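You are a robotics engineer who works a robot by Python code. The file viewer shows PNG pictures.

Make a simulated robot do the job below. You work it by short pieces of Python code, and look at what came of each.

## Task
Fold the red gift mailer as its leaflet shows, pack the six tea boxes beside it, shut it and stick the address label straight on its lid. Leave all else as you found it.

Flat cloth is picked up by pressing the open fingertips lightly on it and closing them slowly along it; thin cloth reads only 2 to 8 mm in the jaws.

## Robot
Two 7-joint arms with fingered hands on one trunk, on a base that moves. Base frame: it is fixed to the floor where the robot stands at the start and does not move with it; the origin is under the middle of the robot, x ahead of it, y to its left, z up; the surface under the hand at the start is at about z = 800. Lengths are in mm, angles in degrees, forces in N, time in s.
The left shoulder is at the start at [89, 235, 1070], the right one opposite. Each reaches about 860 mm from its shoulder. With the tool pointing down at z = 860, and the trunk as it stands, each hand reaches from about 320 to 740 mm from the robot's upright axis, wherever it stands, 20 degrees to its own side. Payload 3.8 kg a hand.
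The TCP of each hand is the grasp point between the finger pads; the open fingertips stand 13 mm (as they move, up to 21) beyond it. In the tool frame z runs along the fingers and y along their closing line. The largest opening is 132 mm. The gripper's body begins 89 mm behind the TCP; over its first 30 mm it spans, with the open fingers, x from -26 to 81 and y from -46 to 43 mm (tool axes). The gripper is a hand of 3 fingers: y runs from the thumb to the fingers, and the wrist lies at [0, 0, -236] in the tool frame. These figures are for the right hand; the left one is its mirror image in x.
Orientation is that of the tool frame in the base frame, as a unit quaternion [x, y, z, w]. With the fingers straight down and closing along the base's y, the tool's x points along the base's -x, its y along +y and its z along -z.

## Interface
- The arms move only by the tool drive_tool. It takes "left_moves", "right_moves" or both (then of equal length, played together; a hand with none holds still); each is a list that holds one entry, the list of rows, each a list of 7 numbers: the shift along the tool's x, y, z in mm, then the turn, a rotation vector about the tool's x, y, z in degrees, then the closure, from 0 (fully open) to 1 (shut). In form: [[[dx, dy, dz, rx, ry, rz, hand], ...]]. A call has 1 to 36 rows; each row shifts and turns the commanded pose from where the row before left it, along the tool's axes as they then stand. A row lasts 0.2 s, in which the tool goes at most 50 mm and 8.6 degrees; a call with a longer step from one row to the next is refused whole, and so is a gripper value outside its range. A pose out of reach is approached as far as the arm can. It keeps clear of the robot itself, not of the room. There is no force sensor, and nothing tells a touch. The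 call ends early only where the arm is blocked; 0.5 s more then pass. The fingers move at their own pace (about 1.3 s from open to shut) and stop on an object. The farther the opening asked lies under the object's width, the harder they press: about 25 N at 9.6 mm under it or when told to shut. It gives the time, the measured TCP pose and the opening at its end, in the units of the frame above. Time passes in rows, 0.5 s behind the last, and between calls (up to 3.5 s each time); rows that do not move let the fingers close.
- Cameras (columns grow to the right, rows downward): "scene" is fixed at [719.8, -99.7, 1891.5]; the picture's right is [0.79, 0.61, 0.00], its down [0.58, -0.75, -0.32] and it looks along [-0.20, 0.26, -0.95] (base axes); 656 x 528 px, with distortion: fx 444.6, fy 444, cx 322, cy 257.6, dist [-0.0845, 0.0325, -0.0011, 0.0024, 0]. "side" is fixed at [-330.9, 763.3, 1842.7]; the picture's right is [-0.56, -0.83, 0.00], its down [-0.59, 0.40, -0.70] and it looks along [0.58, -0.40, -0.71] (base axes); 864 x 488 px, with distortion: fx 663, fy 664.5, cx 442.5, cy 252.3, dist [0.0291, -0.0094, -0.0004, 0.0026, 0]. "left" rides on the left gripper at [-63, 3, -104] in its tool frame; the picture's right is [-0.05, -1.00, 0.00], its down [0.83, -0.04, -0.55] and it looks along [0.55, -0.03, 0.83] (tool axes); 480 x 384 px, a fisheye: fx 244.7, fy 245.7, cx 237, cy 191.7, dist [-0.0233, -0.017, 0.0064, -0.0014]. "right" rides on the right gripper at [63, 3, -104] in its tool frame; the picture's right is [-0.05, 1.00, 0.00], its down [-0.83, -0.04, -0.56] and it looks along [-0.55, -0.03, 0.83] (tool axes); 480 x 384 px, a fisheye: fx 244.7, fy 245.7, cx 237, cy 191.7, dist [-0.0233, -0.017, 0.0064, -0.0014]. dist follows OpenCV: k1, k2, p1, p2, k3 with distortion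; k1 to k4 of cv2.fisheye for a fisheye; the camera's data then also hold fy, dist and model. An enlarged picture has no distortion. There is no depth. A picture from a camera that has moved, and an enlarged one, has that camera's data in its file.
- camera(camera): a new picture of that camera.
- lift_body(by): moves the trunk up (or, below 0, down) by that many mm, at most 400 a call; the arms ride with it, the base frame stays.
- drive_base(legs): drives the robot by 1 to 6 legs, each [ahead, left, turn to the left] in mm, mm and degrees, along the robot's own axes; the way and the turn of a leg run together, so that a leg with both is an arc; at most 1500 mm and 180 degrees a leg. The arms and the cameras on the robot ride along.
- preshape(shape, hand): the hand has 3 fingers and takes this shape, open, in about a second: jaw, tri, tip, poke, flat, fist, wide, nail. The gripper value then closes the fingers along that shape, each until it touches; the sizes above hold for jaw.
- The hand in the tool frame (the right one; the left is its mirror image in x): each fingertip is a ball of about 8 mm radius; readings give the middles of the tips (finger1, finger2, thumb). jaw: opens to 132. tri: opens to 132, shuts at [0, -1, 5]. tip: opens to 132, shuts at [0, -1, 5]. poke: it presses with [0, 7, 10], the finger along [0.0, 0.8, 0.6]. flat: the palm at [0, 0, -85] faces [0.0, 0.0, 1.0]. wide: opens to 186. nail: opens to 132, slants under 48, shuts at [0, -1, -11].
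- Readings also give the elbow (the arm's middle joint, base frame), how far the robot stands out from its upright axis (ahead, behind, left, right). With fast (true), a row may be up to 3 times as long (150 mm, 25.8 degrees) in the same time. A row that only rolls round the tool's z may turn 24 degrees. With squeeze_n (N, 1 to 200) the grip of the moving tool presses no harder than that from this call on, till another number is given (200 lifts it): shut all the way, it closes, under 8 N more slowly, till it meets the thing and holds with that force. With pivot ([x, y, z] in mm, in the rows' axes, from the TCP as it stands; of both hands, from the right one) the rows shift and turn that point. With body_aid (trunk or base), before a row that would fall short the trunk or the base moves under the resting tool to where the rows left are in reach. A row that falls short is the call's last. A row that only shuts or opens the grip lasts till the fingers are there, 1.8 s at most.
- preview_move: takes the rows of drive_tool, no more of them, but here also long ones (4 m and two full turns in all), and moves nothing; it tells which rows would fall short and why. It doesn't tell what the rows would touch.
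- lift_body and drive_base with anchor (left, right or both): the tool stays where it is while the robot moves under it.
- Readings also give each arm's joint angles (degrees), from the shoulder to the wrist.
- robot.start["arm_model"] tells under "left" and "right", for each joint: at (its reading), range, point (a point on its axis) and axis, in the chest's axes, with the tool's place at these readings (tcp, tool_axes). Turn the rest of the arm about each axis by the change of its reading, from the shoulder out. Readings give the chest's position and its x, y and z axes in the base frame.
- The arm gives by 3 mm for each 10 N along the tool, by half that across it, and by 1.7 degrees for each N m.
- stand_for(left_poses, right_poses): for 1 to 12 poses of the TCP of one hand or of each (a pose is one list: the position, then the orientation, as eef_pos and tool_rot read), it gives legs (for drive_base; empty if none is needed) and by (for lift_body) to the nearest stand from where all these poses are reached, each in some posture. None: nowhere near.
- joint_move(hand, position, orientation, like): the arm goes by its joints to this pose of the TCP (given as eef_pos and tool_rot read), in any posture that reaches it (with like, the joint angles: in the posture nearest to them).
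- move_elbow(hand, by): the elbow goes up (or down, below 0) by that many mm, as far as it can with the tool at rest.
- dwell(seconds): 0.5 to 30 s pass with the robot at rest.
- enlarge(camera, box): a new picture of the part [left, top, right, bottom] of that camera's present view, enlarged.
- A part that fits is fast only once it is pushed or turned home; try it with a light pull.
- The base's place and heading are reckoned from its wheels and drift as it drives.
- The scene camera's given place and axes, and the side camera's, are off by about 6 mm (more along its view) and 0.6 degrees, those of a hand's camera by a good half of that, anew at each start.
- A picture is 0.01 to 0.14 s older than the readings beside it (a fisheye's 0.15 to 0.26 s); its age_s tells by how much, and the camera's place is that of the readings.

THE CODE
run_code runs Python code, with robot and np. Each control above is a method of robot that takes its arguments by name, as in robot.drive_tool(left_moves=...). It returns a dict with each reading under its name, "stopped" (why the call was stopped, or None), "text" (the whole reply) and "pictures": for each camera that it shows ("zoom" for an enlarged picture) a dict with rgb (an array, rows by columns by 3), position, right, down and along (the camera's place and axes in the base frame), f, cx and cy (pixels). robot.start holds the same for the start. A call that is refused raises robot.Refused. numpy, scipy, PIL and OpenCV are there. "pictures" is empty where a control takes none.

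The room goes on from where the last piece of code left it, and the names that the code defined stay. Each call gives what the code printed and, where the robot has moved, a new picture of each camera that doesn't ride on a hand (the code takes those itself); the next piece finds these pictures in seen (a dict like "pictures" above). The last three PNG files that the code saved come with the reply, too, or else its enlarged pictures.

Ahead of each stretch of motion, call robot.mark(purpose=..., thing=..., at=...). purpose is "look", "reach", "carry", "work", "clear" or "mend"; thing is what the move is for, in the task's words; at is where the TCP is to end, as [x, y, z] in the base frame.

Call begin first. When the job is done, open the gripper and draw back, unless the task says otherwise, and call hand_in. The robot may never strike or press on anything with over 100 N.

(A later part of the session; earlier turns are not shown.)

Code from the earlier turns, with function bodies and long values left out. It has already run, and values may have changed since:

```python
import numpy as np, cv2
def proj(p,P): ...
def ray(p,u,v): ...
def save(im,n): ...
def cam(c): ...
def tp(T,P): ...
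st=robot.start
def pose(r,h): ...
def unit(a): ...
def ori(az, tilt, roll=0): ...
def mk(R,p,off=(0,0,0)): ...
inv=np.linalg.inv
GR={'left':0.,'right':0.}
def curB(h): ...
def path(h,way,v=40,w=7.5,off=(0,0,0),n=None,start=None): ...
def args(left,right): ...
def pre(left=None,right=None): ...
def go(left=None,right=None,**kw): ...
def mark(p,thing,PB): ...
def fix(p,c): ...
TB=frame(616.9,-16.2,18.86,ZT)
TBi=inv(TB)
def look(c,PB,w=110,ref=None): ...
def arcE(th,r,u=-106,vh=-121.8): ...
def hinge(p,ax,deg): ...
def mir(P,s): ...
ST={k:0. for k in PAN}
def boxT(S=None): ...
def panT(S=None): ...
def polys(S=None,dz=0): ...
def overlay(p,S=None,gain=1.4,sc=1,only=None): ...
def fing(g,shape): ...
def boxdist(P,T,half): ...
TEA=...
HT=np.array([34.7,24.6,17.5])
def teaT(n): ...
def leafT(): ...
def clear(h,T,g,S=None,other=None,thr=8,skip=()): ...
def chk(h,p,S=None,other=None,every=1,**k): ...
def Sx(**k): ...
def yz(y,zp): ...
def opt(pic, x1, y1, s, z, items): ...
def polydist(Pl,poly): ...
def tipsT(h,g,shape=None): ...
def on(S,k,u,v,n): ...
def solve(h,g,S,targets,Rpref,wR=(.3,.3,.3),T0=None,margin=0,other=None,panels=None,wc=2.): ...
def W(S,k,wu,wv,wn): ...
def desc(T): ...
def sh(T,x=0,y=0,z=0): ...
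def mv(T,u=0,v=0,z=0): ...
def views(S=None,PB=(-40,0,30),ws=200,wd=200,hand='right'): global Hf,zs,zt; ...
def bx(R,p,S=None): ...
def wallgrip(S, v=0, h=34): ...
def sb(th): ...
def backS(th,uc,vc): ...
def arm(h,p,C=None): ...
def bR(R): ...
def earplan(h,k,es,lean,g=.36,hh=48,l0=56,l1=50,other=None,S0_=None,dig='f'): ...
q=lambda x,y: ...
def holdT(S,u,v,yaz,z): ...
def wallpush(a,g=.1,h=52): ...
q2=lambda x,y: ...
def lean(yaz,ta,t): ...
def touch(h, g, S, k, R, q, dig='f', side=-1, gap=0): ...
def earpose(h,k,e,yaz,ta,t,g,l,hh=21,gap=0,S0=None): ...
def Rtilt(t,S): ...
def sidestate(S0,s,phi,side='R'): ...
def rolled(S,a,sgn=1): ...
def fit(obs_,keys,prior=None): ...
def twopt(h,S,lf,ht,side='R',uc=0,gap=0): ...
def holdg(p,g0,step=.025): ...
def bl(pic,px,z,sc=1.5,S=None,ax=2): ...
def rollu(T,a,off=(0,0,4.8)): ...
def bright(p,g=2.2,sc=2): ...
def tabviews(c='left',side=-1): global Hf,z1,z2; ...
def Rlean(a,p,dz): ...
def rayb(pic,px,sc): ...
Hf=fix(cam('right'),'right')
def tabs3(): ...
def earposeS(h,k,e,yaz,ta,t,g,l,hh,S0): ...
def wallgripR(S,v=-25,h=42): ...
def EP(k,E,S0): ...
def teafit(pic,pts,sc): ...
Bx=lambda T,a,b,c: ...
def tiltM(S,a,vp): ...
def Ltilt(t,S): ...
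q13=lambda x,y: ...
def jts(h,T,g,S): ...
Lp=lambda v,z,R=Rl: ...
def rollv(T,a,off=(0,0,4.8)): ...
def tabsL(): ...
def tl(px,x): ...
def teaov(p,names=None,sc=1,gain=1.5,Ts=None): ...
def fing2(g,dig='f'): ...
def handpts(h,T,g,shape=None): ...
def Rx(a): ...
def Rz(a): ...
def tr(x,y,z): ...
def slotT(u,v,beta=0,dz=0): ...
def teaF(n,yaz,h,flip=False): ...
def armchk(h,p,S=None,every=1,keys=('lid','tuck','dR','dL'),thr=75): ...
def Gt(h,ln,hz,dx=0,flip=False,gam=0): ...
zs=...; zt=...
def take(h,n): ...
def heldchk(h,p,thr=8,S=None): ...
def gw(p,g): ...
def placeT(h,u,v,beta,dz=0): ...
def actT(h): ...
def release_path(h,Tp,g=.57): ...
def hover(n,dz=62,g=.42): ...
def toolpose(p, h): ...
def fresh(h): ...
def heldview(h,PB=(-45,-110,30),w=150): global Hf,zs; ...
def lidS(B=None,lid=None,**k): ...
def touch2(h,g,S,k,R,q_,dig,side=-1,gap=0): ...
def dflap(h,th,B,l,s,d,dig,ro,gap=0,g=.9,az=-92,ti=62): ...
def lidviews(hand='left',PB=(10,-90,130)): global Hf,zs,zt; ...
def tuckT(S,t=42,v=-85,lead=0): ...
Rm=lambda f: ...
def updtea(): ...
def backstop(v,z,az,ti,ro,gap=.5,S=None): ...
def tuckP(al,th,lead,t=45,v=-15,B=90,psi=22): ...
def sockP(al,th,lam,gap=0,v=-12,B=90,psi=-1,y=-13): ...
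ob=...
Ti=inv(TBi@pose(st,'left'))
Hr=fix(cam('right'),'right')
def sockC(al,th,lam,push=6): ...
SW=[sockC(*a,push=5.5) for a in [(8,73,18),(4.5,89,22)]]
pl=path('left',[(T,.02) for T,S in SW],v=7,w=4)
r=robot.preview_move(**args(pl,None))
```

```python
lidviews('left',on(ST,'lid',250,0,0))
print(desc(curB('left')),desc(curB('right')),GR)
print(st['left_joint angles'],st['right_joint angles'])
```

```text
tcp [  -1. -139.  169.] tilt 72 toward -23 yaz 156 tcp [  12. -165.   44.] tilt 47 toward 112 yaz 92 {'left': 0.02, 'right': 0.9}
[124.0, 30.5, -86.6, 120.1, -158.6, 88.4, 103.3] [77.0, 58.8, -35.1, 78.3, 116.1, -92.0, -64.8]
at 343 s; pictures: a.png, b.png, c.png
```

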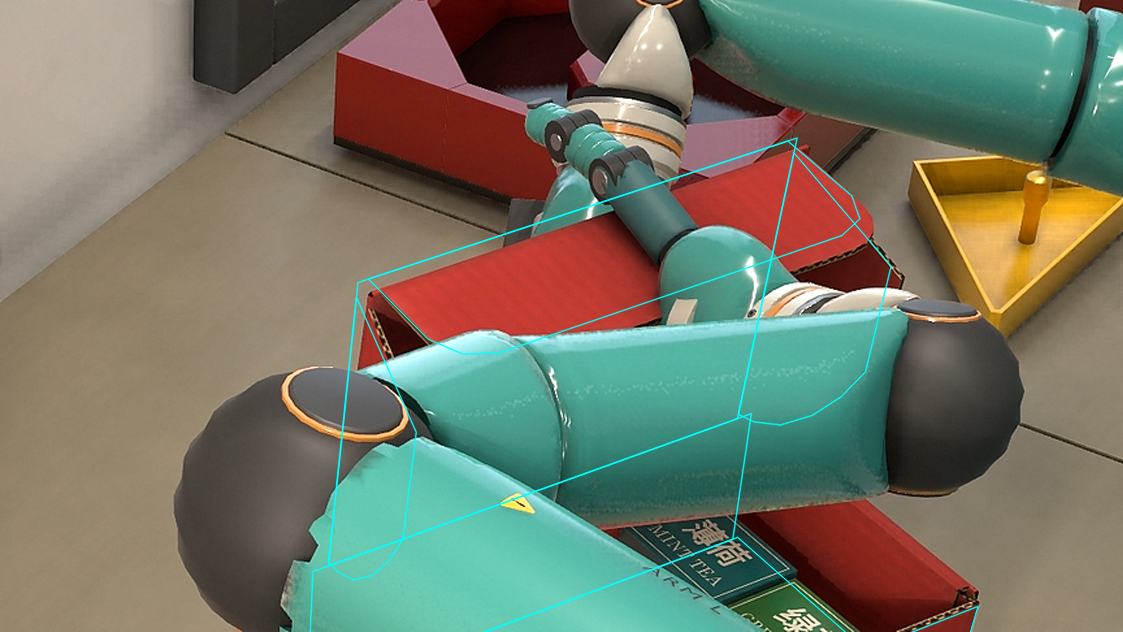

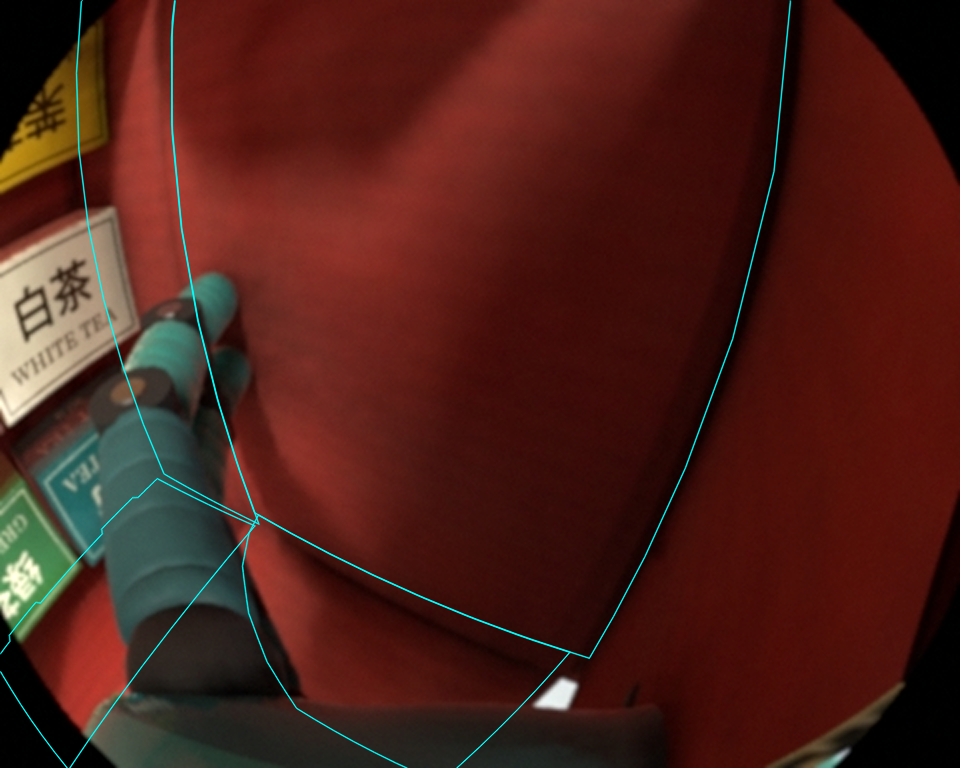

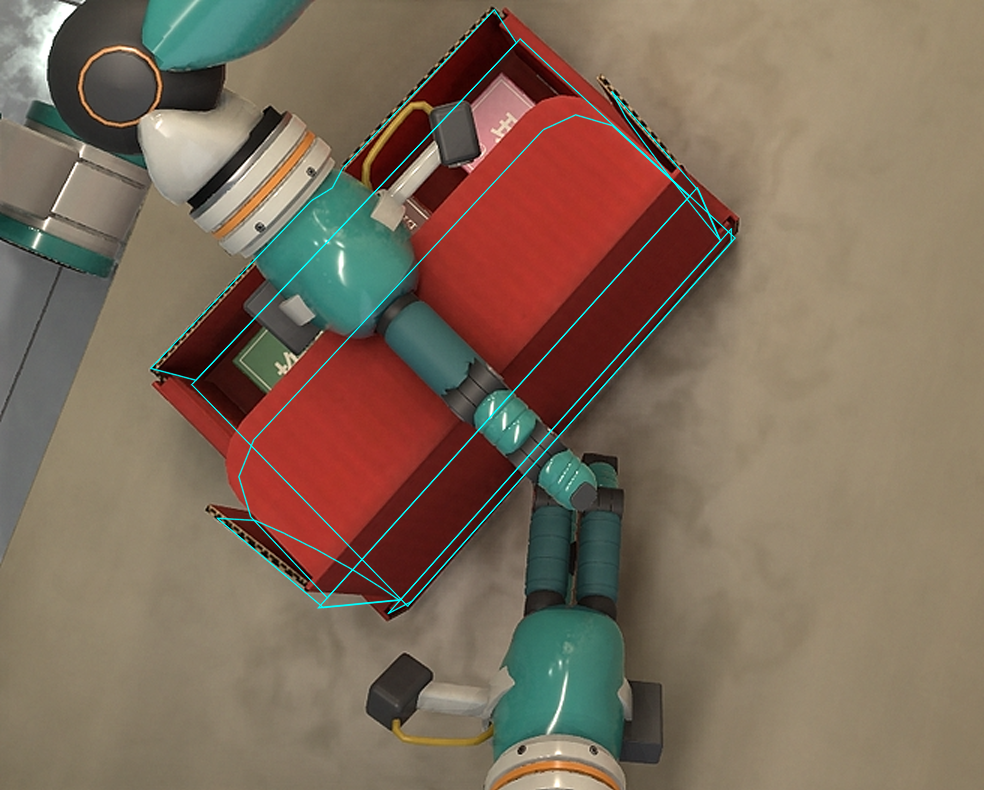

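```python
for g in (0,.2,.4,.6,.8): print(g,np.round(fing2(g,'f'),0).tolist(),np.round(fing2(g,'t'),0).tolist())
def side(items,name='a',ur=(-330,200),zr=(-10,520),sc=1.6):
    W=int((ur[1]-ur[0])*sc);H=int((zr[1]-zr[0])*sc);im=np.full((H,W,3),255,np.uint8);Bi=inv(boxT())
    px=lambda p:(int((p[0]-ur[0])*sc),int((zr[1]-p[2])*sc))
    cols=[(200,0,0),(0,150,0),(0,0,220),(200,120,0),(150,0,150),(0,150,150),(90,90,90)]
    for i,(h,T,g,S) in enumerate(items):
        c=cols[i%len(cols)]
        if S is not None:
            for k,P in polys(S).items():
                if k in('floor','F','B','lid','tuck','dR'):
                    Q=tp(Bi,P);cv2.polylines(im,[np.array([px(q) for q in Q])],True,c,1,cv2.LINE_AA)
        if T is not None:
            P,R_,N=handpts(h,T,g)
            for p,r,n in zip(tp(Bi,P),R_,N):
                if n[:2]!='f2' and n not in('cam','box'): cv2.circle(im,px(p),int(r*sc),c,1,cv2.LINE_AA)
    for u in range(-300,201,50): cv2.putText(im,str(u),px([u,0,-8]),0,.35,(0,0,0))
    for z in range(0,501,50): cv2.putText(im,str(z),px([ur[0],0,z]),0,.35,(0,0,0))
    save(im,name)
it=[('left',curB('left'),.02,lidS(90,7,tuck=89))]
for th,lam,pu in ((72,14,2),(55,6,-2)):
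    T,S=sockC(6,th,lam,pu);it.append(('left',T,.02,S));print(desc(T),clear('left',T,.02,S))
side(it)
print(tp(inv(boxT()),handpts('right',curB('right'),.9)[0][[0,15,30]]).round())
print({n:(tp(inv(boxT()),teaT(n)[:3,3]).round()) for n in TEA},HT)
```

```text
0 [[74.0, 5.0], [74.0, -20.0], [63.0, -55.0], [27.0, -92.0]] [[76.0, 4.0], [70.0, -19.0], [63.0, -53.0], [27.0, -92.0]]
0.2 [[61.0, 5.0], [67.0, -18.0], [62.0, -54.0], [27.0, -92.0]] [[62.0, 4.0], [60.0, -19.0], [62.0, -52.0], [27.0, -92.0]]
0.4 [[48.0, 5.0], [58.0, -17.0], [59.0, -53.0], [27.0, -92.0]] [[49.0, 4.0], [51.0, -18.0], [60.0, -51.0], [27.0, -92.0]]
0.6 [[35.0, 5.0], [49.0, -15.0], [54.0, -51.0], [27.0, -92.0]] [[36.0, 4.0], [41.0, -18.0], [55.0, -48.0], [27.0, -92.0]]
0.8 [[22.0, 5.0], [37.0, -15.0], [47.0, -48.0], [27.0, -92.0]] [[23.0, 4.0], [30.0, -16.0], [48.0, -44.0], [27.0, -92.0]]
tcp [ -11. -135.  180.] tilt 64 toward -22 yaz 156 {'tuck:thp': -5.8, 'tuck:palm': -11.4}
tcp [ -16. -133.  190.] tilt 55 toward -22 yaz 156 {'tuck:thp': -1.6, 'tuck:palm': -8.4}
[[ 92. -24.  52.]
 [111. -10.  48.]
 [111. -37.  28.]]
{'mint': array([ 40., -77.,  18.]), 'jasmine': array([39., 71., 18.]), 'white': array([41., -1., 18.]), 'rose': array([-32.,  75.,  18.]), 'green': array([-32., -74.,  18.]), 'black': array([-31.,   0.,  18.])} [34.7 24.6 17.5]
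at 343 s; pictures: a.png
```

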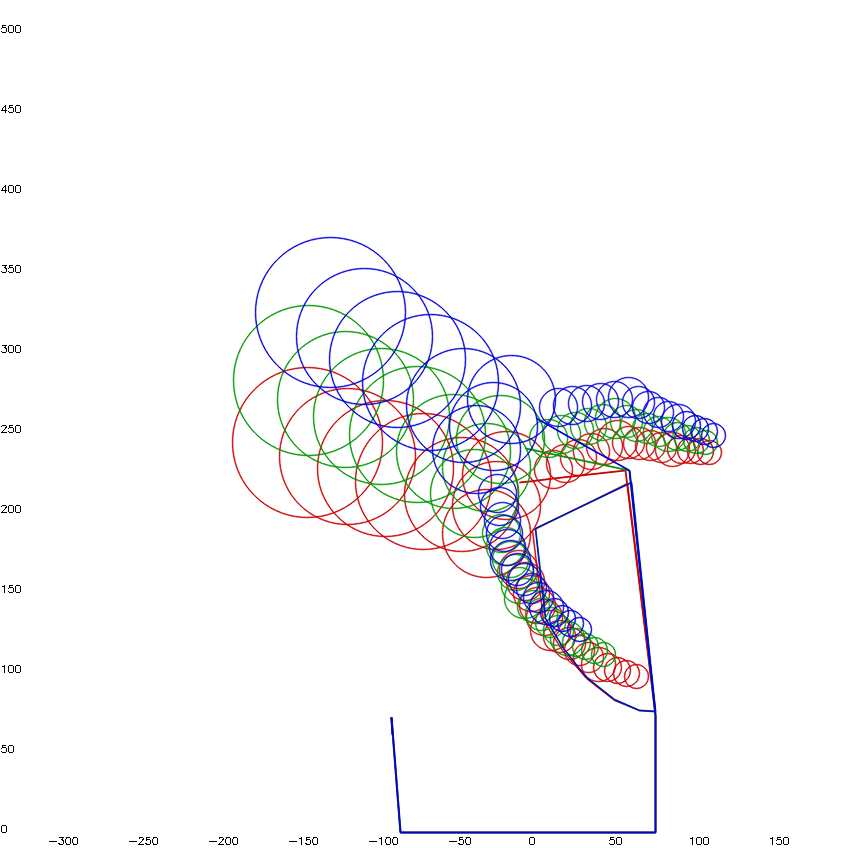

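```python
V0=-28
def fL(u,z,ti,g,v=V0): return mk(bR(ori(0,ti,180)),tp(boxT(),[u,v,z]),tipsT('left',g)['f'])
def clos(al,th,ti,g,t=52,gap=0,v=V0):
    S=lidS(90,al,tuck=th);P=on(S,'tuck',306.6+t,v,-2.2-8-gap)
    return mk(bR(ori(0,ti,180)),P,tipsT('left',g)['f']),S
S0=lidS(90,6,tuck=55)
print(desc(fL(0,0,72,.02)))
Wy=[sockC(6,72,14,2)[0],sockC(6,55,6,-3)[0],(fL(-12,185,38,.02,-16),.02),(fL(-22,252,22,.15,-22),.15),(fL(0,286,12,.35),.35),(clos(6,55,8,.4,gap=10)[0],.4)]
pL=path('left',Wy,v=30,w=6);print(len(pL));chk('left',pL,S0,thr=10)
A=armchk('left',pL,S0,every=2)
side([('left',T,g,S0) for T,g in pL[4::3]])
for al,th,ti in ((6,55,8),(20,60,8),(35,65,9),(50,68,12),(58,75,15),(60,88,18),(62,99,20),(65.5,100,21),(68,99,22)):
    T,S=clos(al,th,ti,.4);print(al,th,tp(inv(boxT()),tp(T,tipsT('left',.4)['f'])).round(),clear('left',T,.4,S,thr=12))
```

```text
tcp [ -70. -128.   72.] tilt 72 toward -24 yaz 156
13
0 {'lid:f1tip': 9.2, 'lid:f2tip': 8.9, 'tuck:thm': 6.0, 'tuck:thp': -10.9, 'tuck:palm': 6.6}
1 {'tuck:thp': -12.0, 'tuck:palm': -3.6}
2 {'tuck:thp': -6.8, 'tuck:palm': -9.2}
3 {'tuck:thp': 7.5, 'tuck:palm': -0.5}
0 [ 125   31  -85  120 -155   88  102] elb [-110  223  320] wr [-208  -53  258] 0.0 {}
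2 [ 128   33  -78  118 -137   86   95] elb [-114  228  343] wr [-198  -57  315] 0.0 {}
4 [ 131   34  -71  112 -119   87   86] elb [-120  229  366] wr [-187  -63  376] 0.0 {}
6 [ 135   32  -65  103 -102   91   77] elb [-127  218  386] wr [-168  -73  439] 0.0 {}
8 [138  28 -62  87 -90  98  67] elb [-136  192  404] wr [-136  -92  496] 0.0 {}
10 [143  21 -61  65 -83 105  55] elb [-151  145  415] wr [ -86 -121  534] 0.0 {}
12 [142  15 -63  53 -84 106  48] elb [-155  118  404] wr [ -48 -138  515] 0.0 {}
6 55 [ 23. -28. 260.] {'tuck:f1tip': 0.0, 'tuck:f1d': 2.5, 'tuck:f1m': 9.4, 'tuck:f2tip': 0.0, 'tuck:f2d': 2.5, 'tuck:f2m': 9.4}
20 60 [-22. -28. 237.] {'tuck:f1tip': 0.0, 'tuck:f1d': 4.1, 'tuck:f2tip': 0.0, 'tuck:f2d': 4.1}
35 65 [-62. -28. 200.] {'tuck:f1tip': -0.0, 'tuck:f1d': 5.1, 'tuck:f2tip': -0.0, 'tuck:f2d': 5.1}
50 68 [-89. -28. 156.] {'tuck:f1tip': -0.0, 'tuck:f1d': 5.6, 'tuck:f2tip': -0.0, 'tuck:f2d': 5.6}
58 75 [-96. -28. 126.] {'tuck:f1tip': 0.0, 'tuck:f1d': 5.6, 'tuck:f2tip': 0.0, 'tuck:f2d': 5.6}
60 88 [-90. -28. 111.] {'lid:thtip': 11.1, 'tuck:f1tip': -0.0, 'tuck:f1d': 5.4, 'tuck:f2tip': 0.0, 'tuck:f2d': 5.4}
62 99 [-83. -28.  99.] {'lid:thtip': 9.7, 'tuck:f1tip': 0.0, 'tuck:f1d': 5.0, 'tuck:f2tip': 0.0, 'tuck:f2d': 5.0}
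65.5 100 [-83. -28.  89.] {'F:f1tip': 9.2, 'F:f2tip': 9.2, 'lid:thtip': 6.8, 'lid:thd': 10.7, 'tuck:f1tip': 0.0, 'tuck:f1d': 4.9, 'tuck:f2tip': 0.0, 'tuck:f2d': 4.9}
68 99 [-85. -28.  82.] {'F:f1tip': 2.4, 'F:f1d': 6.4, 'F:f2tip': 2.4, 'F:f2d': 6.4, 'lid:thtip': 5.1, 'lid:thd': 9.0, 'tuck:f1tip': -0.0, 'tuck:f1d': 4.8, 'tuck:f2tip': -0.0, 'tuck:f2d': 4.8}
at 343 s; pictures: a.png
```

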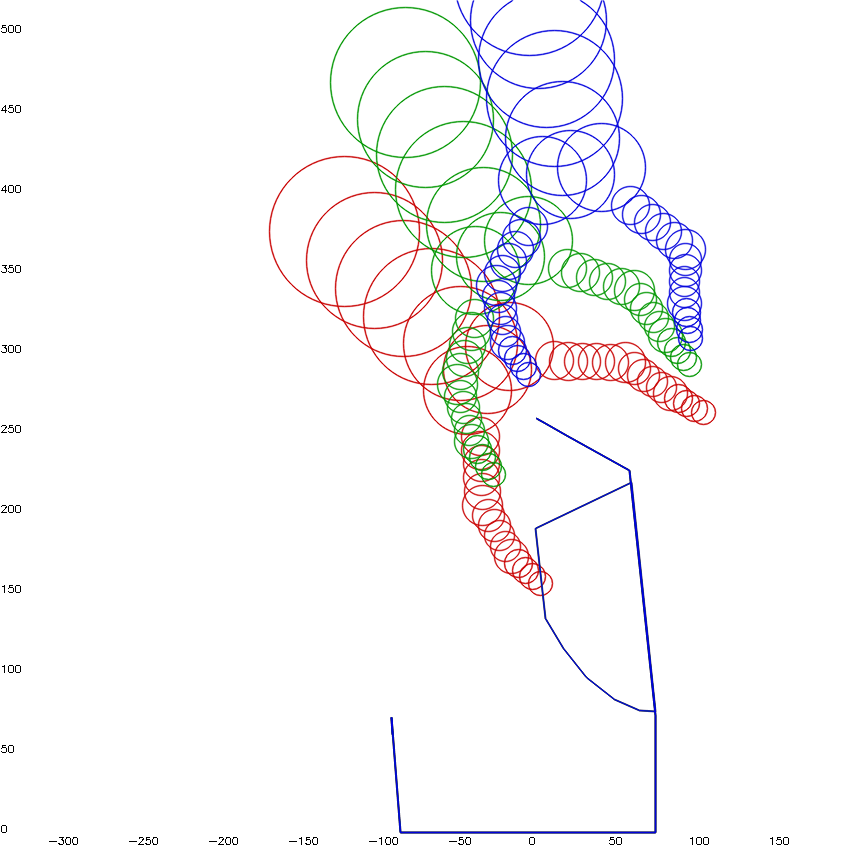

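```python
Wy=[sockC(6,72,14,2)[0],sockC(6,55,6,-3)[0],(fL(-12,185,38,.02,-16),.02),(fL(-22,252,22,.15,-22),.15),(fL(0,288,12,.35),.35),(clos(6,55,8,.4,gap=15)[0],.4)]
pL=path('left',Wy,v=24,w=5);print(len(pL));pre(pL)
mark('reach','tuck flap of the mailer lid',pL[-1][0])
r=go(pL)
ST.update(lid=6,tuck=55)
lidviews('left',on(ST,'lid',250,0,0))
```

```text
15
every row is in reach
left fingertips at the last pose, as now bent (base frame): [[582.0, -146.0, 1073.0], [580.0, -170.0, 1073.0], [725.0, -170.0, 1093.0]]
t 346.3
left tcp [ -13.1 -151.5  285.4] err [ 2.8  0.2 -0.5] rot [-0.2  0.5 -0.2] w 82.1 
   tips [[-50.9, -121.8, 274.0], [-60.1, -143.0, 273.2], [32.6, -171.9, 287.4]] tool [[-12.0, 47.7, 5.0], [11.1, 47.7, 6.0], [0.3, -49.8, 4.7]] 
   q [142.  15. -64.  51. -83. 105.  46.] elbow [-156.  116.  412.]
right tcp [   9.4 -166.2   42.1] err [-2.7 -1.1 -1.5] rot [-0.1 -0.1 -0.1] w 14.0 
   tips [[-3.4, -155.7, 51.6], [19.2, -149.3, 47.9], [8.5, -174.1, 27.7]] tool [[11.7, 14.5, 4.1], [-12.0, 15.7, 4.7], [0.0, -15.8, 4.7]] 
   q [ 76.  58. -36.  78. 116. -92. -66.] elbow [-197. -439.  170.]
Traceback (most recent call last):
  File "code29", line 8, in look
    def look(c,PB,w=110,ref=None): return zat(c,tp(TB,PB),w,ref)
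                                          ~~~^^^^^^^^^^^^^^^^^^^
  File "code10", line 4, in zat
    uv=proj(fix(ref,c),P);W,H=SIZES[c];h=w*H/W
            ~~~^^^^^^^
  File "code27", line 6, in fix
    dp,dr=CORR[c];Rn_=axes(p);R2=Rn_@Rot.from_rotvec(dr,degrees=True).as_matrix();o=p['position']+Rn_@dp
                      ~~~~^^^
  File "code8", line 46, in axes
    def axes(p): return np.array([p['right'],p['down'],p['along']]).T
                                  ~^^^^^^^^^
KeyError: 'right'
at 346 s; pictures: scene, side, a.png, b.png
```

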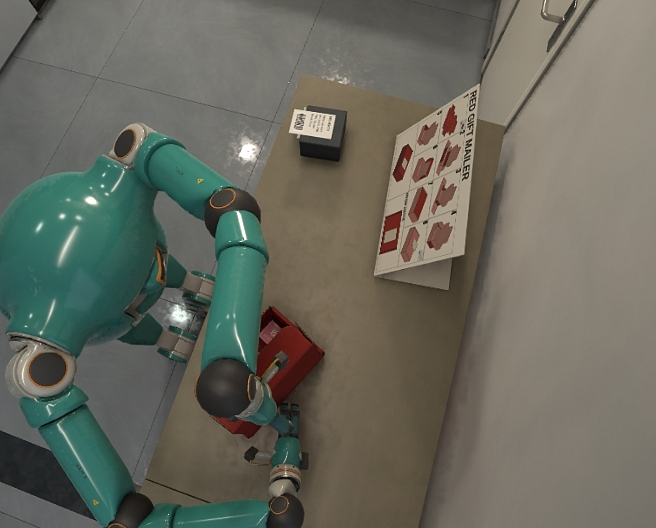

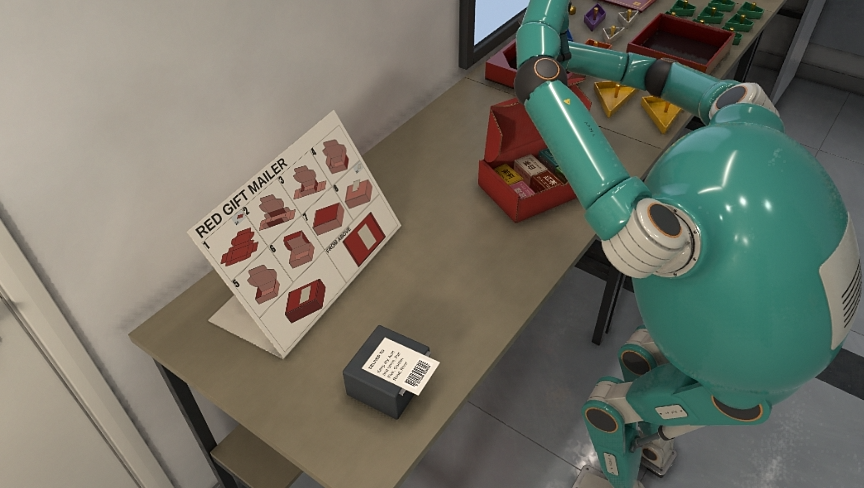

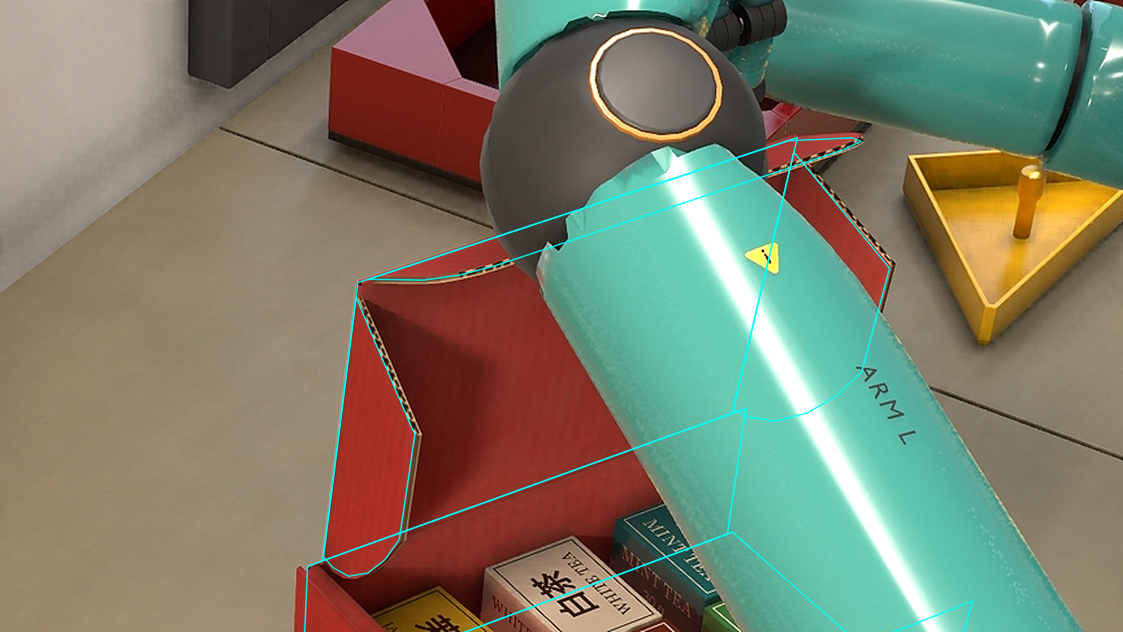

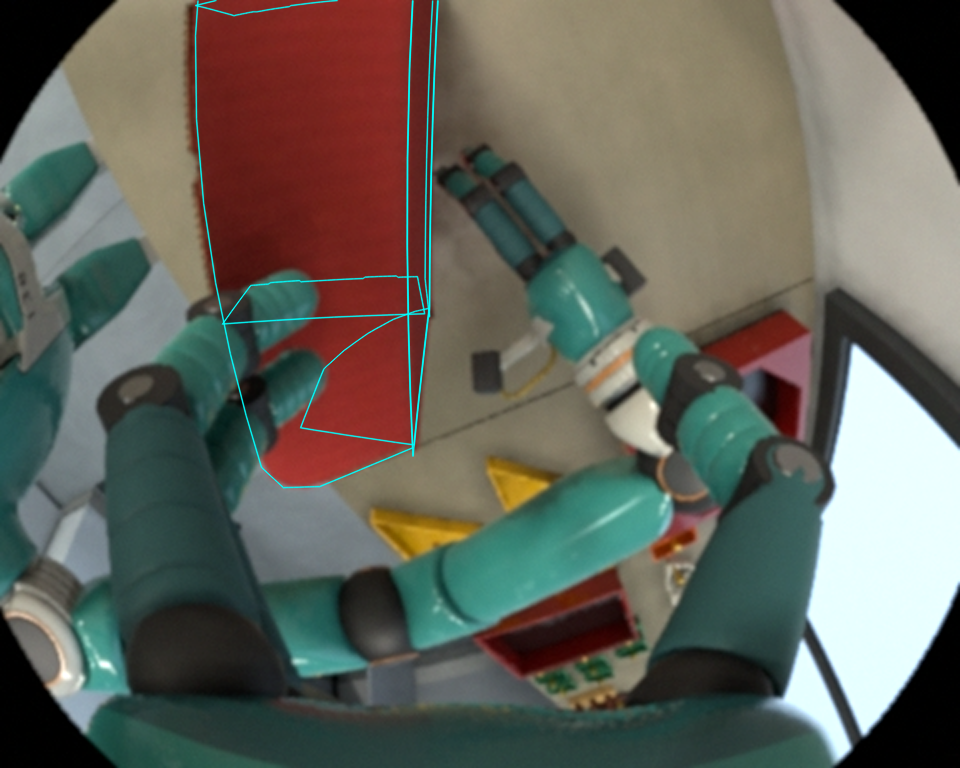

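```python
S0=cam('scene')
Wy=[(clos(al,th,ti,.4,t=53,gap=gp)[0],.4) for al,th,ti,gp in ((6,55,8,1),(12,57.5,8,-.5),(20,60,8,-1),(28,63,8.5,-1),(36,65.5,9,-1.5))]
pL=path('left',Wy,v=14,w=5);print(len(pL));pre(pL)
A=armchk('left',pL,lidS(90,36,tuck=65),every=3)
mark('work','mailer lid',pL[-1][0])
r=go(pL)
ST.update(lid=36,tuck=65.5)
lidviews('left',on(ST,'lid',220,0,0))
```

```text
11
every row is in reach
left fingertips at the last pose, as now bent (base frame): [[511.0, -141.0, 998.0], [510.0, -164.0, 997.0], [607.0, -161.0, 1013.0]]
0 [141  16 -64  54 -83 104  48] elb [-154  122  409] wr [ -48 -137  514] 0.0 {}
3 [138  21 -64  69 -82 103  58] elb [-140  152  399] wr [ -78 -125  494] 0.0 {}
6 [135  24 -63  82 -81 102  66] elb [-131  175  388] wr [-108 -111  472] 0.0 {}
9 [132  27 -64  92 -82  99  72] elb [-125  191  376] wr [-134 -100  446] 0.0 {}
10 [132  27 -64  93 -82  99  73] elb [-124  192  374] wr [-137  -99  442] 0.0 {}
t 349.0
left tcp [-102.2 -113.5  208.6] err [ 0.9  0.2 -0.2] rot [-0.1  0.2 -0.1] w 81.1 
   tips [[-139.8, -83.9, 196.3], [-149.6, -105.6, 196.2], [-56.0, -132.7, 212.4]] tool [[-12.0, 47.7, 5.0], [11.8, 48.0, 5.1], [-0.9, -50.0, 3.9]] 
   q [135.  29. -68.  93. -79.  95.  72.] elbow [-127.  196.  389.]
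right tcp [   9.5 -166.3   41.8] err [-2.7 -1.2 -1.8] rot [-0.   0.2 -0.1] w 14.0 
   tips [[-3.3, -155.8, 51.4], [19.3, -149.5, 47.6], [8.5, -174.2, 27.4]] tool [[11.7, 14.5, 4.1], [-12.0, 15.7, 4.7], [0.0, -15.8, 4.7]] 
   q [ 77.  58. -35.  78. 116. -92. -65.] elbow [-199. -439.  167.]
at 349 s; pictures: scene, side, a.png, b.png, c.png
```

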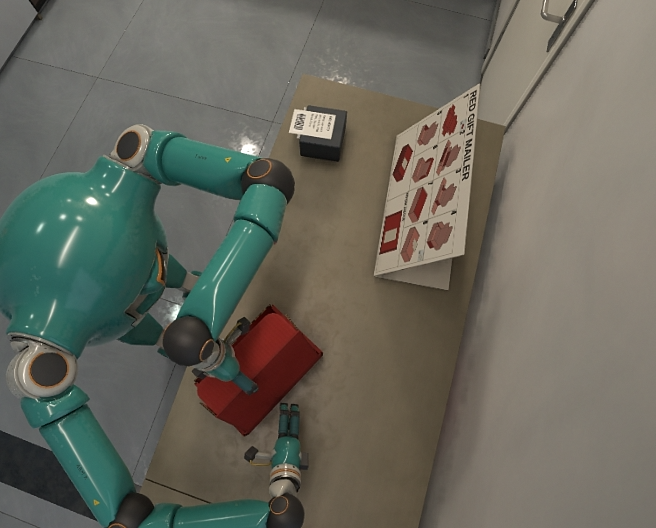

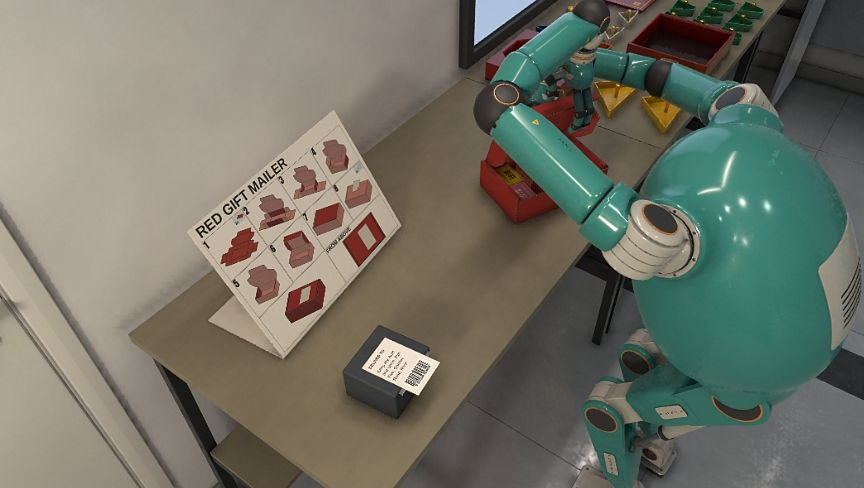

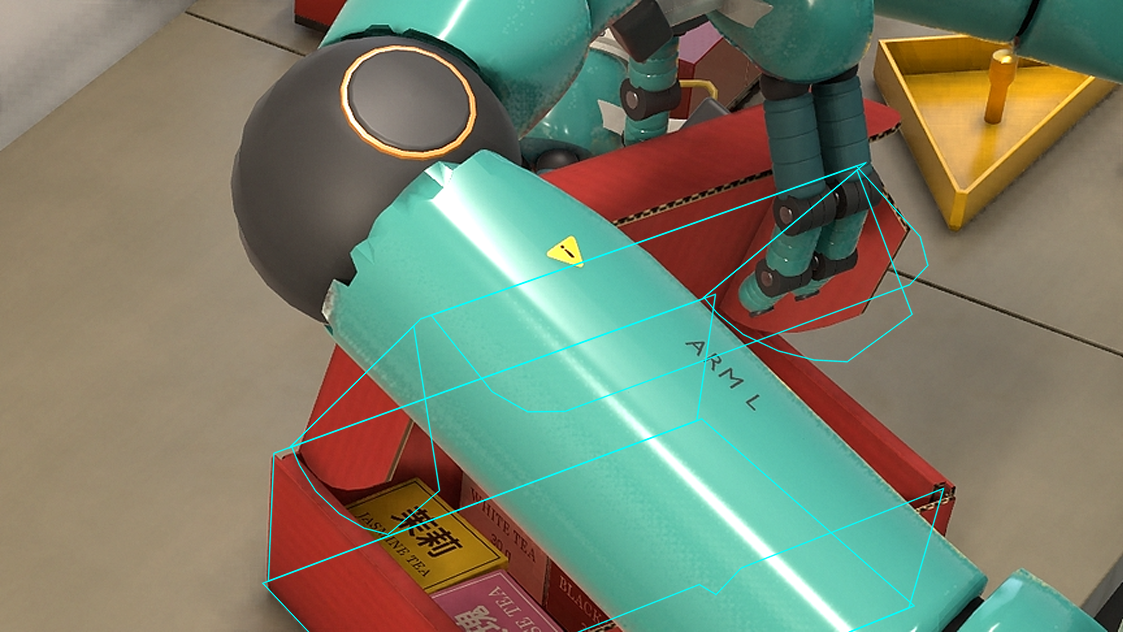

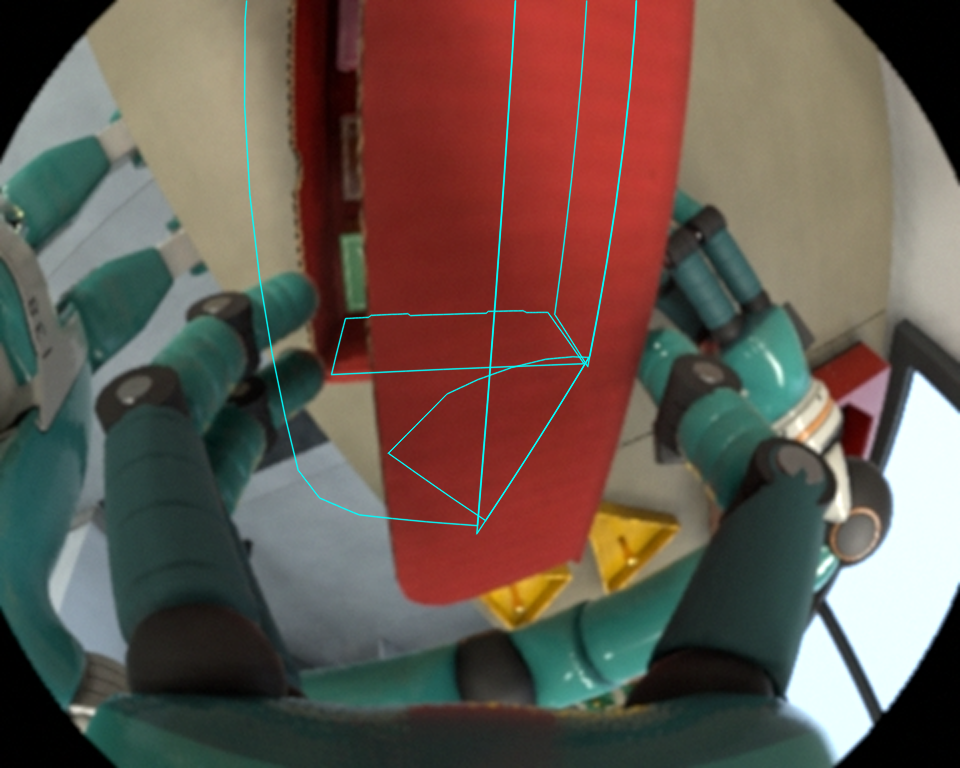

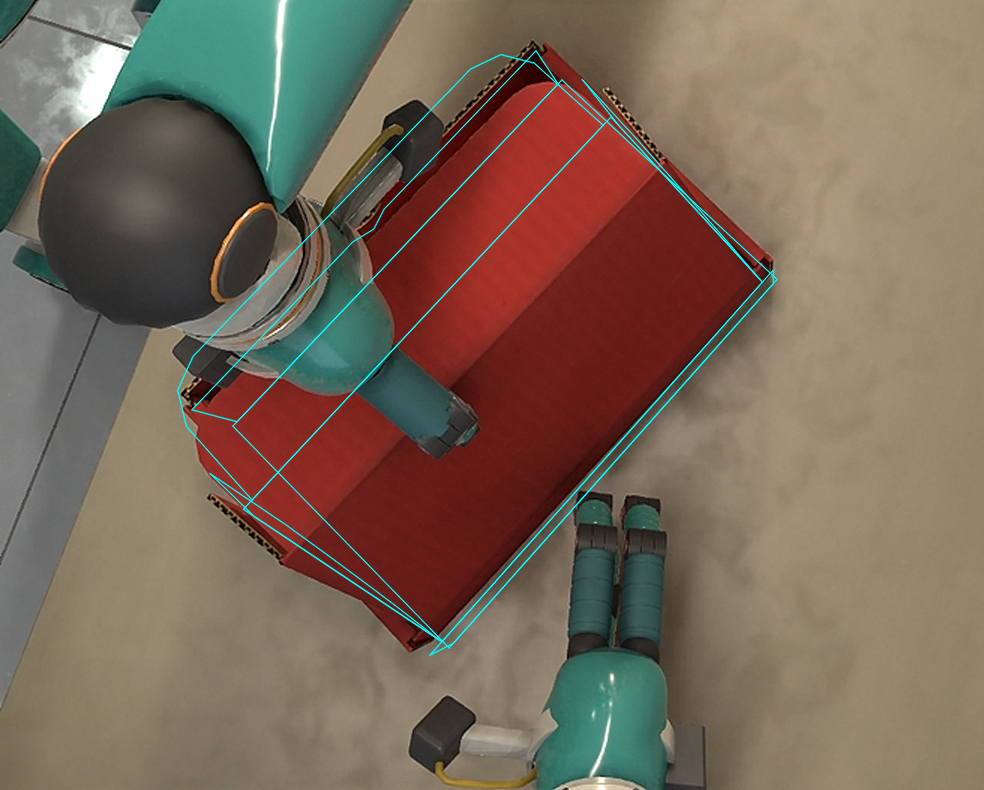

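```python
z1=look('side',on(ST,'floor',50,-116,90),110);save(bright(z1['rgb']) if 0 else np.clip(z1['rgb']*1.6,0,255).astype(np.uint8),'a')
z2=look('side',on(ST,'floor',50,116,80),110);save(np.clip(z2['rgb']*1.6,0,255).astype(np.uint8),'b')
z3=look('scene',on(ST,'floor',30,-116,110),90);save(cv2.resize(np.clip(z3['rgb']*1.7,0,255).astype(np.uint8),None,fx=1.5,fy=1.5,interpolation=cv2.INTER_CUBIC),'c')
print(z1['rgb'].shape,z3['rgb'].shape)
```

```text
(486, 864, 3) (527, 656, 3)
at 349 s; pictures: a.png, b.png, c.png
```

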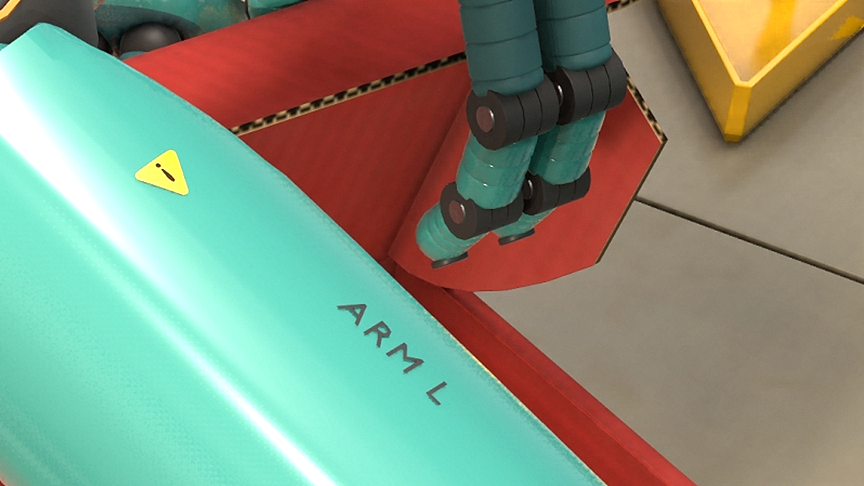

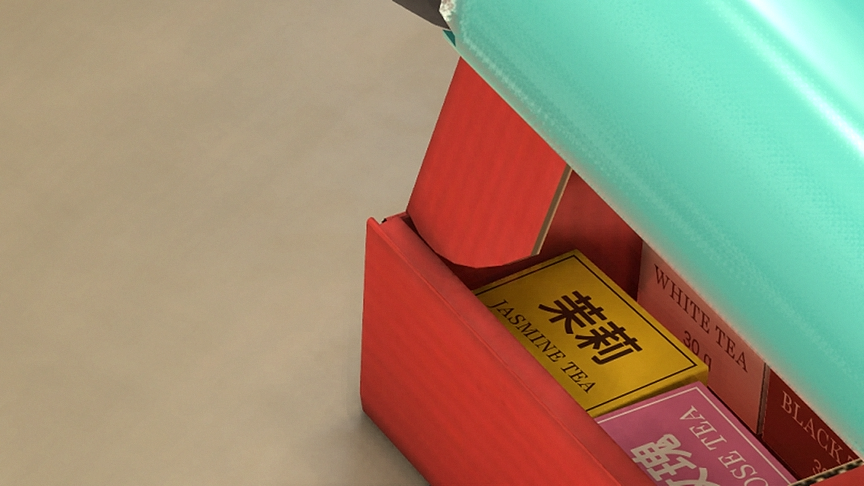

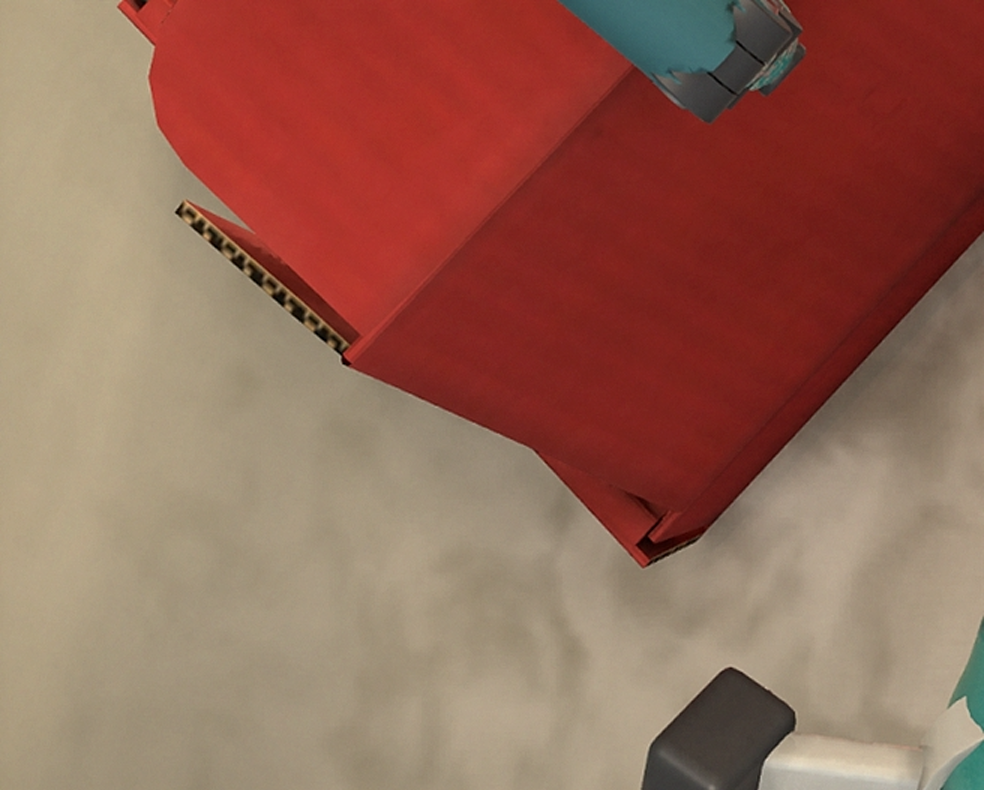

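```python
q=lambda x,y:((x+.5)/1.5-.5,(y+.5)/1.5-.5);q2=lambda x,y:((x+.5)/2-.5,(y+.5)/2-.5)
ST.update(lid=20,tuck=56)
ob=[(zt,'lid',(306.6,-112.2,-1.1),q(286,565)),(zt,'lid',(306.6,112.2,-1.1),q(662,161)),(zt,'SR',(79.8,-197,-2.2),q(411,651)),(zt,'SL',(79.8,197,-2.2),q(773,262)),(zt,'SL',(-79.8,197,-2.2),q(544,43)),
(zt,'dL',(277,175.5,-1.1),q(606,90)),(zt,'dR',(277,-175.5,-1.1),q(210,496)),
(Hf,'tuck',(373,-86,-2.2),q2(397,577)),(Hf,'tuck',(352,-107.2,-2.2),q2(440,604)),(Hf,'lid',(306.6,-112.2,-2.2),q2(583,560)),
(z1,'dR',(277,-175.5,0),(662,141)),(z1,'dR',(220,-175.5,0),(598,263)),(z2,'SL',(79.8,197,-2.2),(368,219)),(z2,'dL',(220,175.5,-2.2),(533,256)),
(z3,'SR',(79.8,-197,-2.2),q(644,567)),(z3,'lid',(306.6,-112.2,-1.1),q(347,361)),(z3,'dR',(277,-175.5,-1.1),q(181,207))]
fit(ob,['u','v','yaw','lid','tuck','dL','dR'])
save(overlay(z1,ST,gain=1.6,sc=1.3),'a');save(overlay(z2,ST,gain=1.6,sc=1.3),'b');save(overlay(z3,ST,gain=1.7,sc=1.5),'c')
print(clear('left',TBi@pose(st,'left'),.4,thr=20));print(clear('right',TBi@pose(st,'right'),.9,thr=20))
```

```text
{'u': -81.3, 'v': -92.0, 'yaw': -24.5, 'lid': 19.5, 'tuck': 58.9, 'dL': 84.1, 'dR': 79.2} res [-1.1 -0.1  2.   0.9 -1.7  0.6 -0.4 -3.   1.  -1.1 -0.8  1.1  0.5  2.4 -5.9  1.6  7.6 -2.9 -5.7  4.  -2.   0.8 -3.3 -0.  -1.   1.4 -1.5  0.2 -1.4
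 -0.1  1.2  0.9  0.8  2.3]
{'lid:thtip': -2.3, 'lid:thd': -1.2, 'lid:thm': 5.3, 'tuck:thtip': 4.7, 'tuck:thd': 1.1, 'tuck:thm': 4.8}
{'B:f1tip': 6.5, 'B:f1d': 7.6, 'B:f1m': 9.2, 'lid:f1tip': 19.4, 'lid:f1d': 10.3, 'lid:f1m': 9.2, 'white:f1tip': 12.6, 'white:f1d': 18.0}
at 349 s; pictures: a.png, b.png, c.png
```

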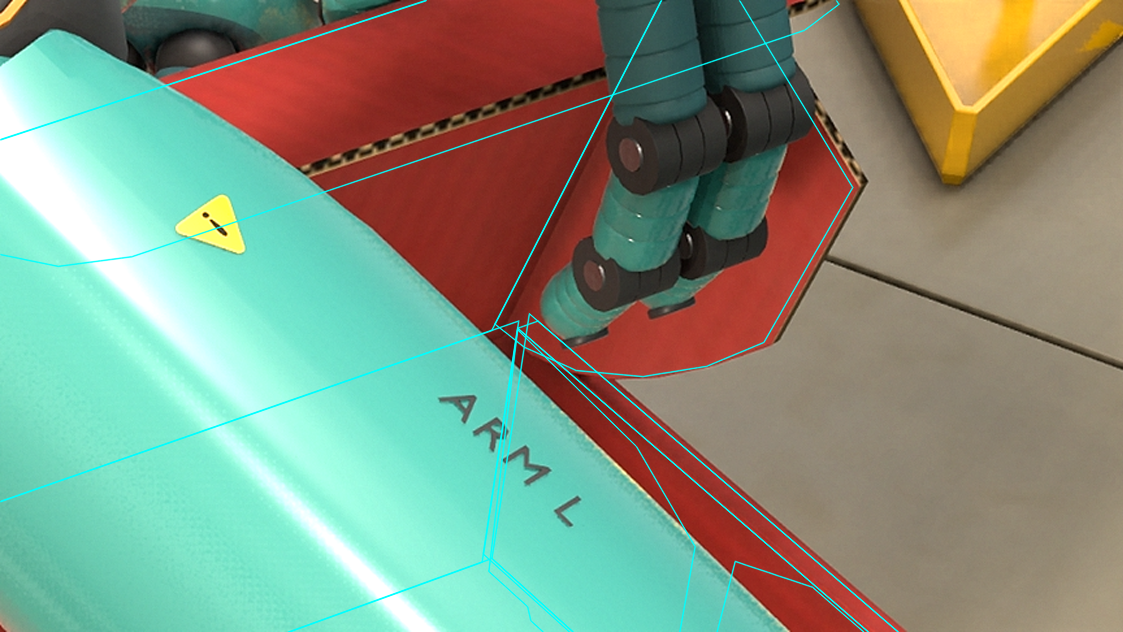

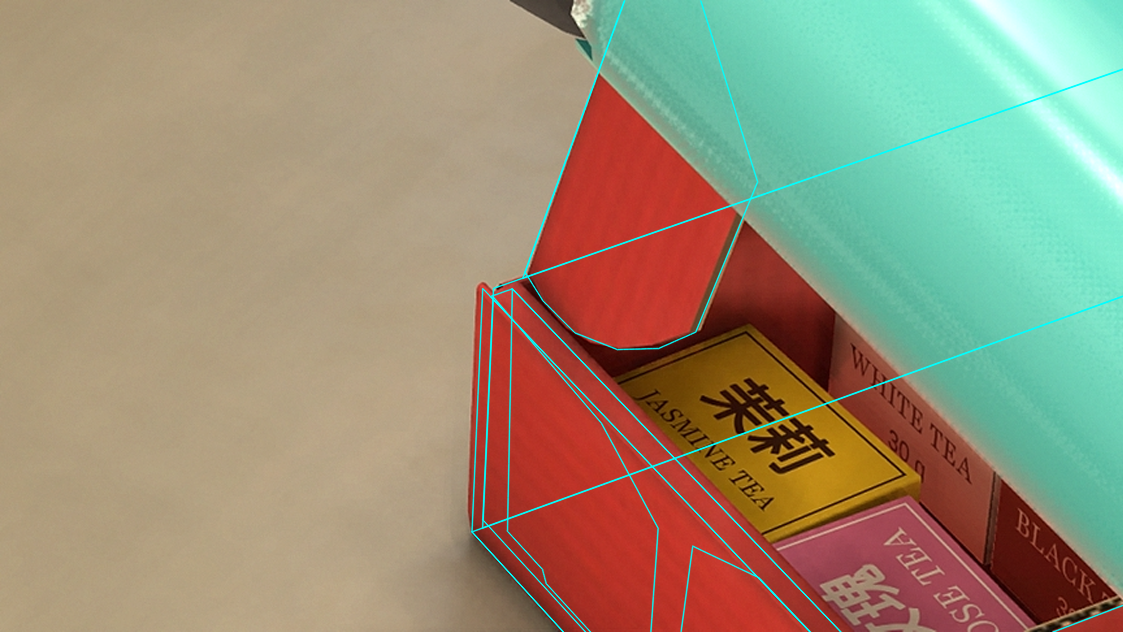

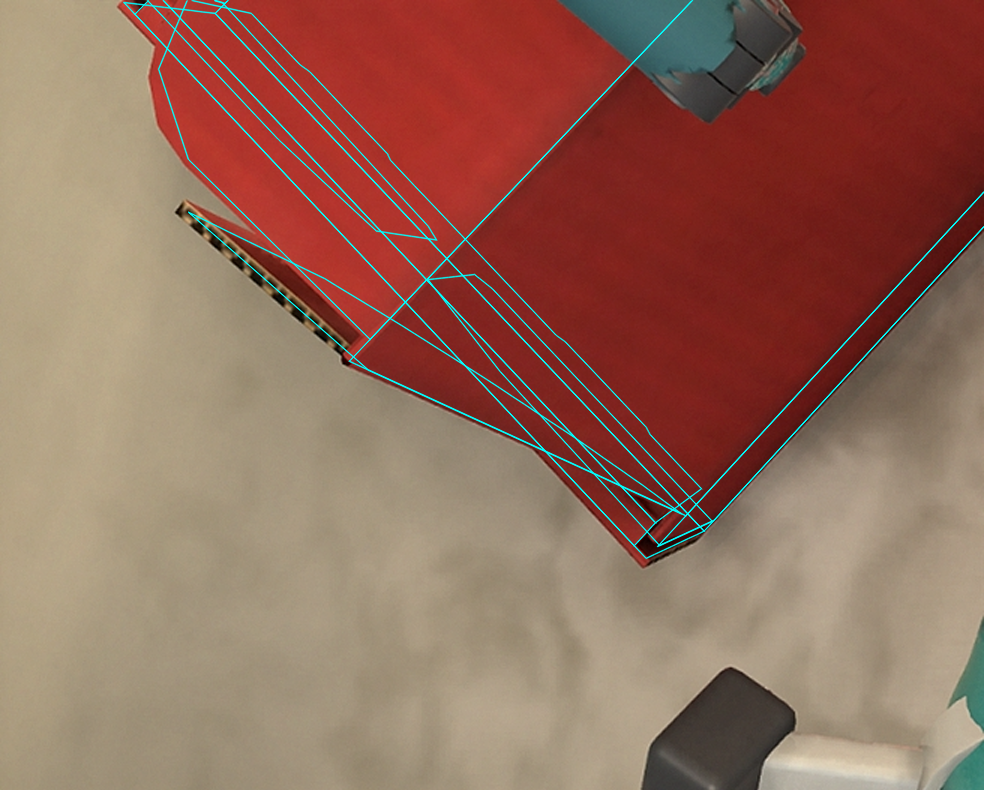

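```python
z1=look('side',on(ST,'floor',65,-116,78),36);save(np.clip(z1['rgb']*2.0,0,255).astype(np.uint8),'a')
Hr=fix(cam('right'),'right');save(overlay(Hr,ST,gain=1.8,sc=2,only=['dR','TR','lid','B']),'b')
print(proj(Hr,tp(TB,on(ST,'floor',65,-116,78))))
z3=look('scene',on(ST,'floor',65,-116,78),36);save(cv2.resize(np.clip(z3['rgb']*2.4,0,255).astype(np.uint8),None,fx=1.5,fy=1.5,interpolation=cv2.INTER_CUBIC),'c')
```

```text
[167.6 -39.8]
at 349 s; pictures: a.png, b.png, c.png
```

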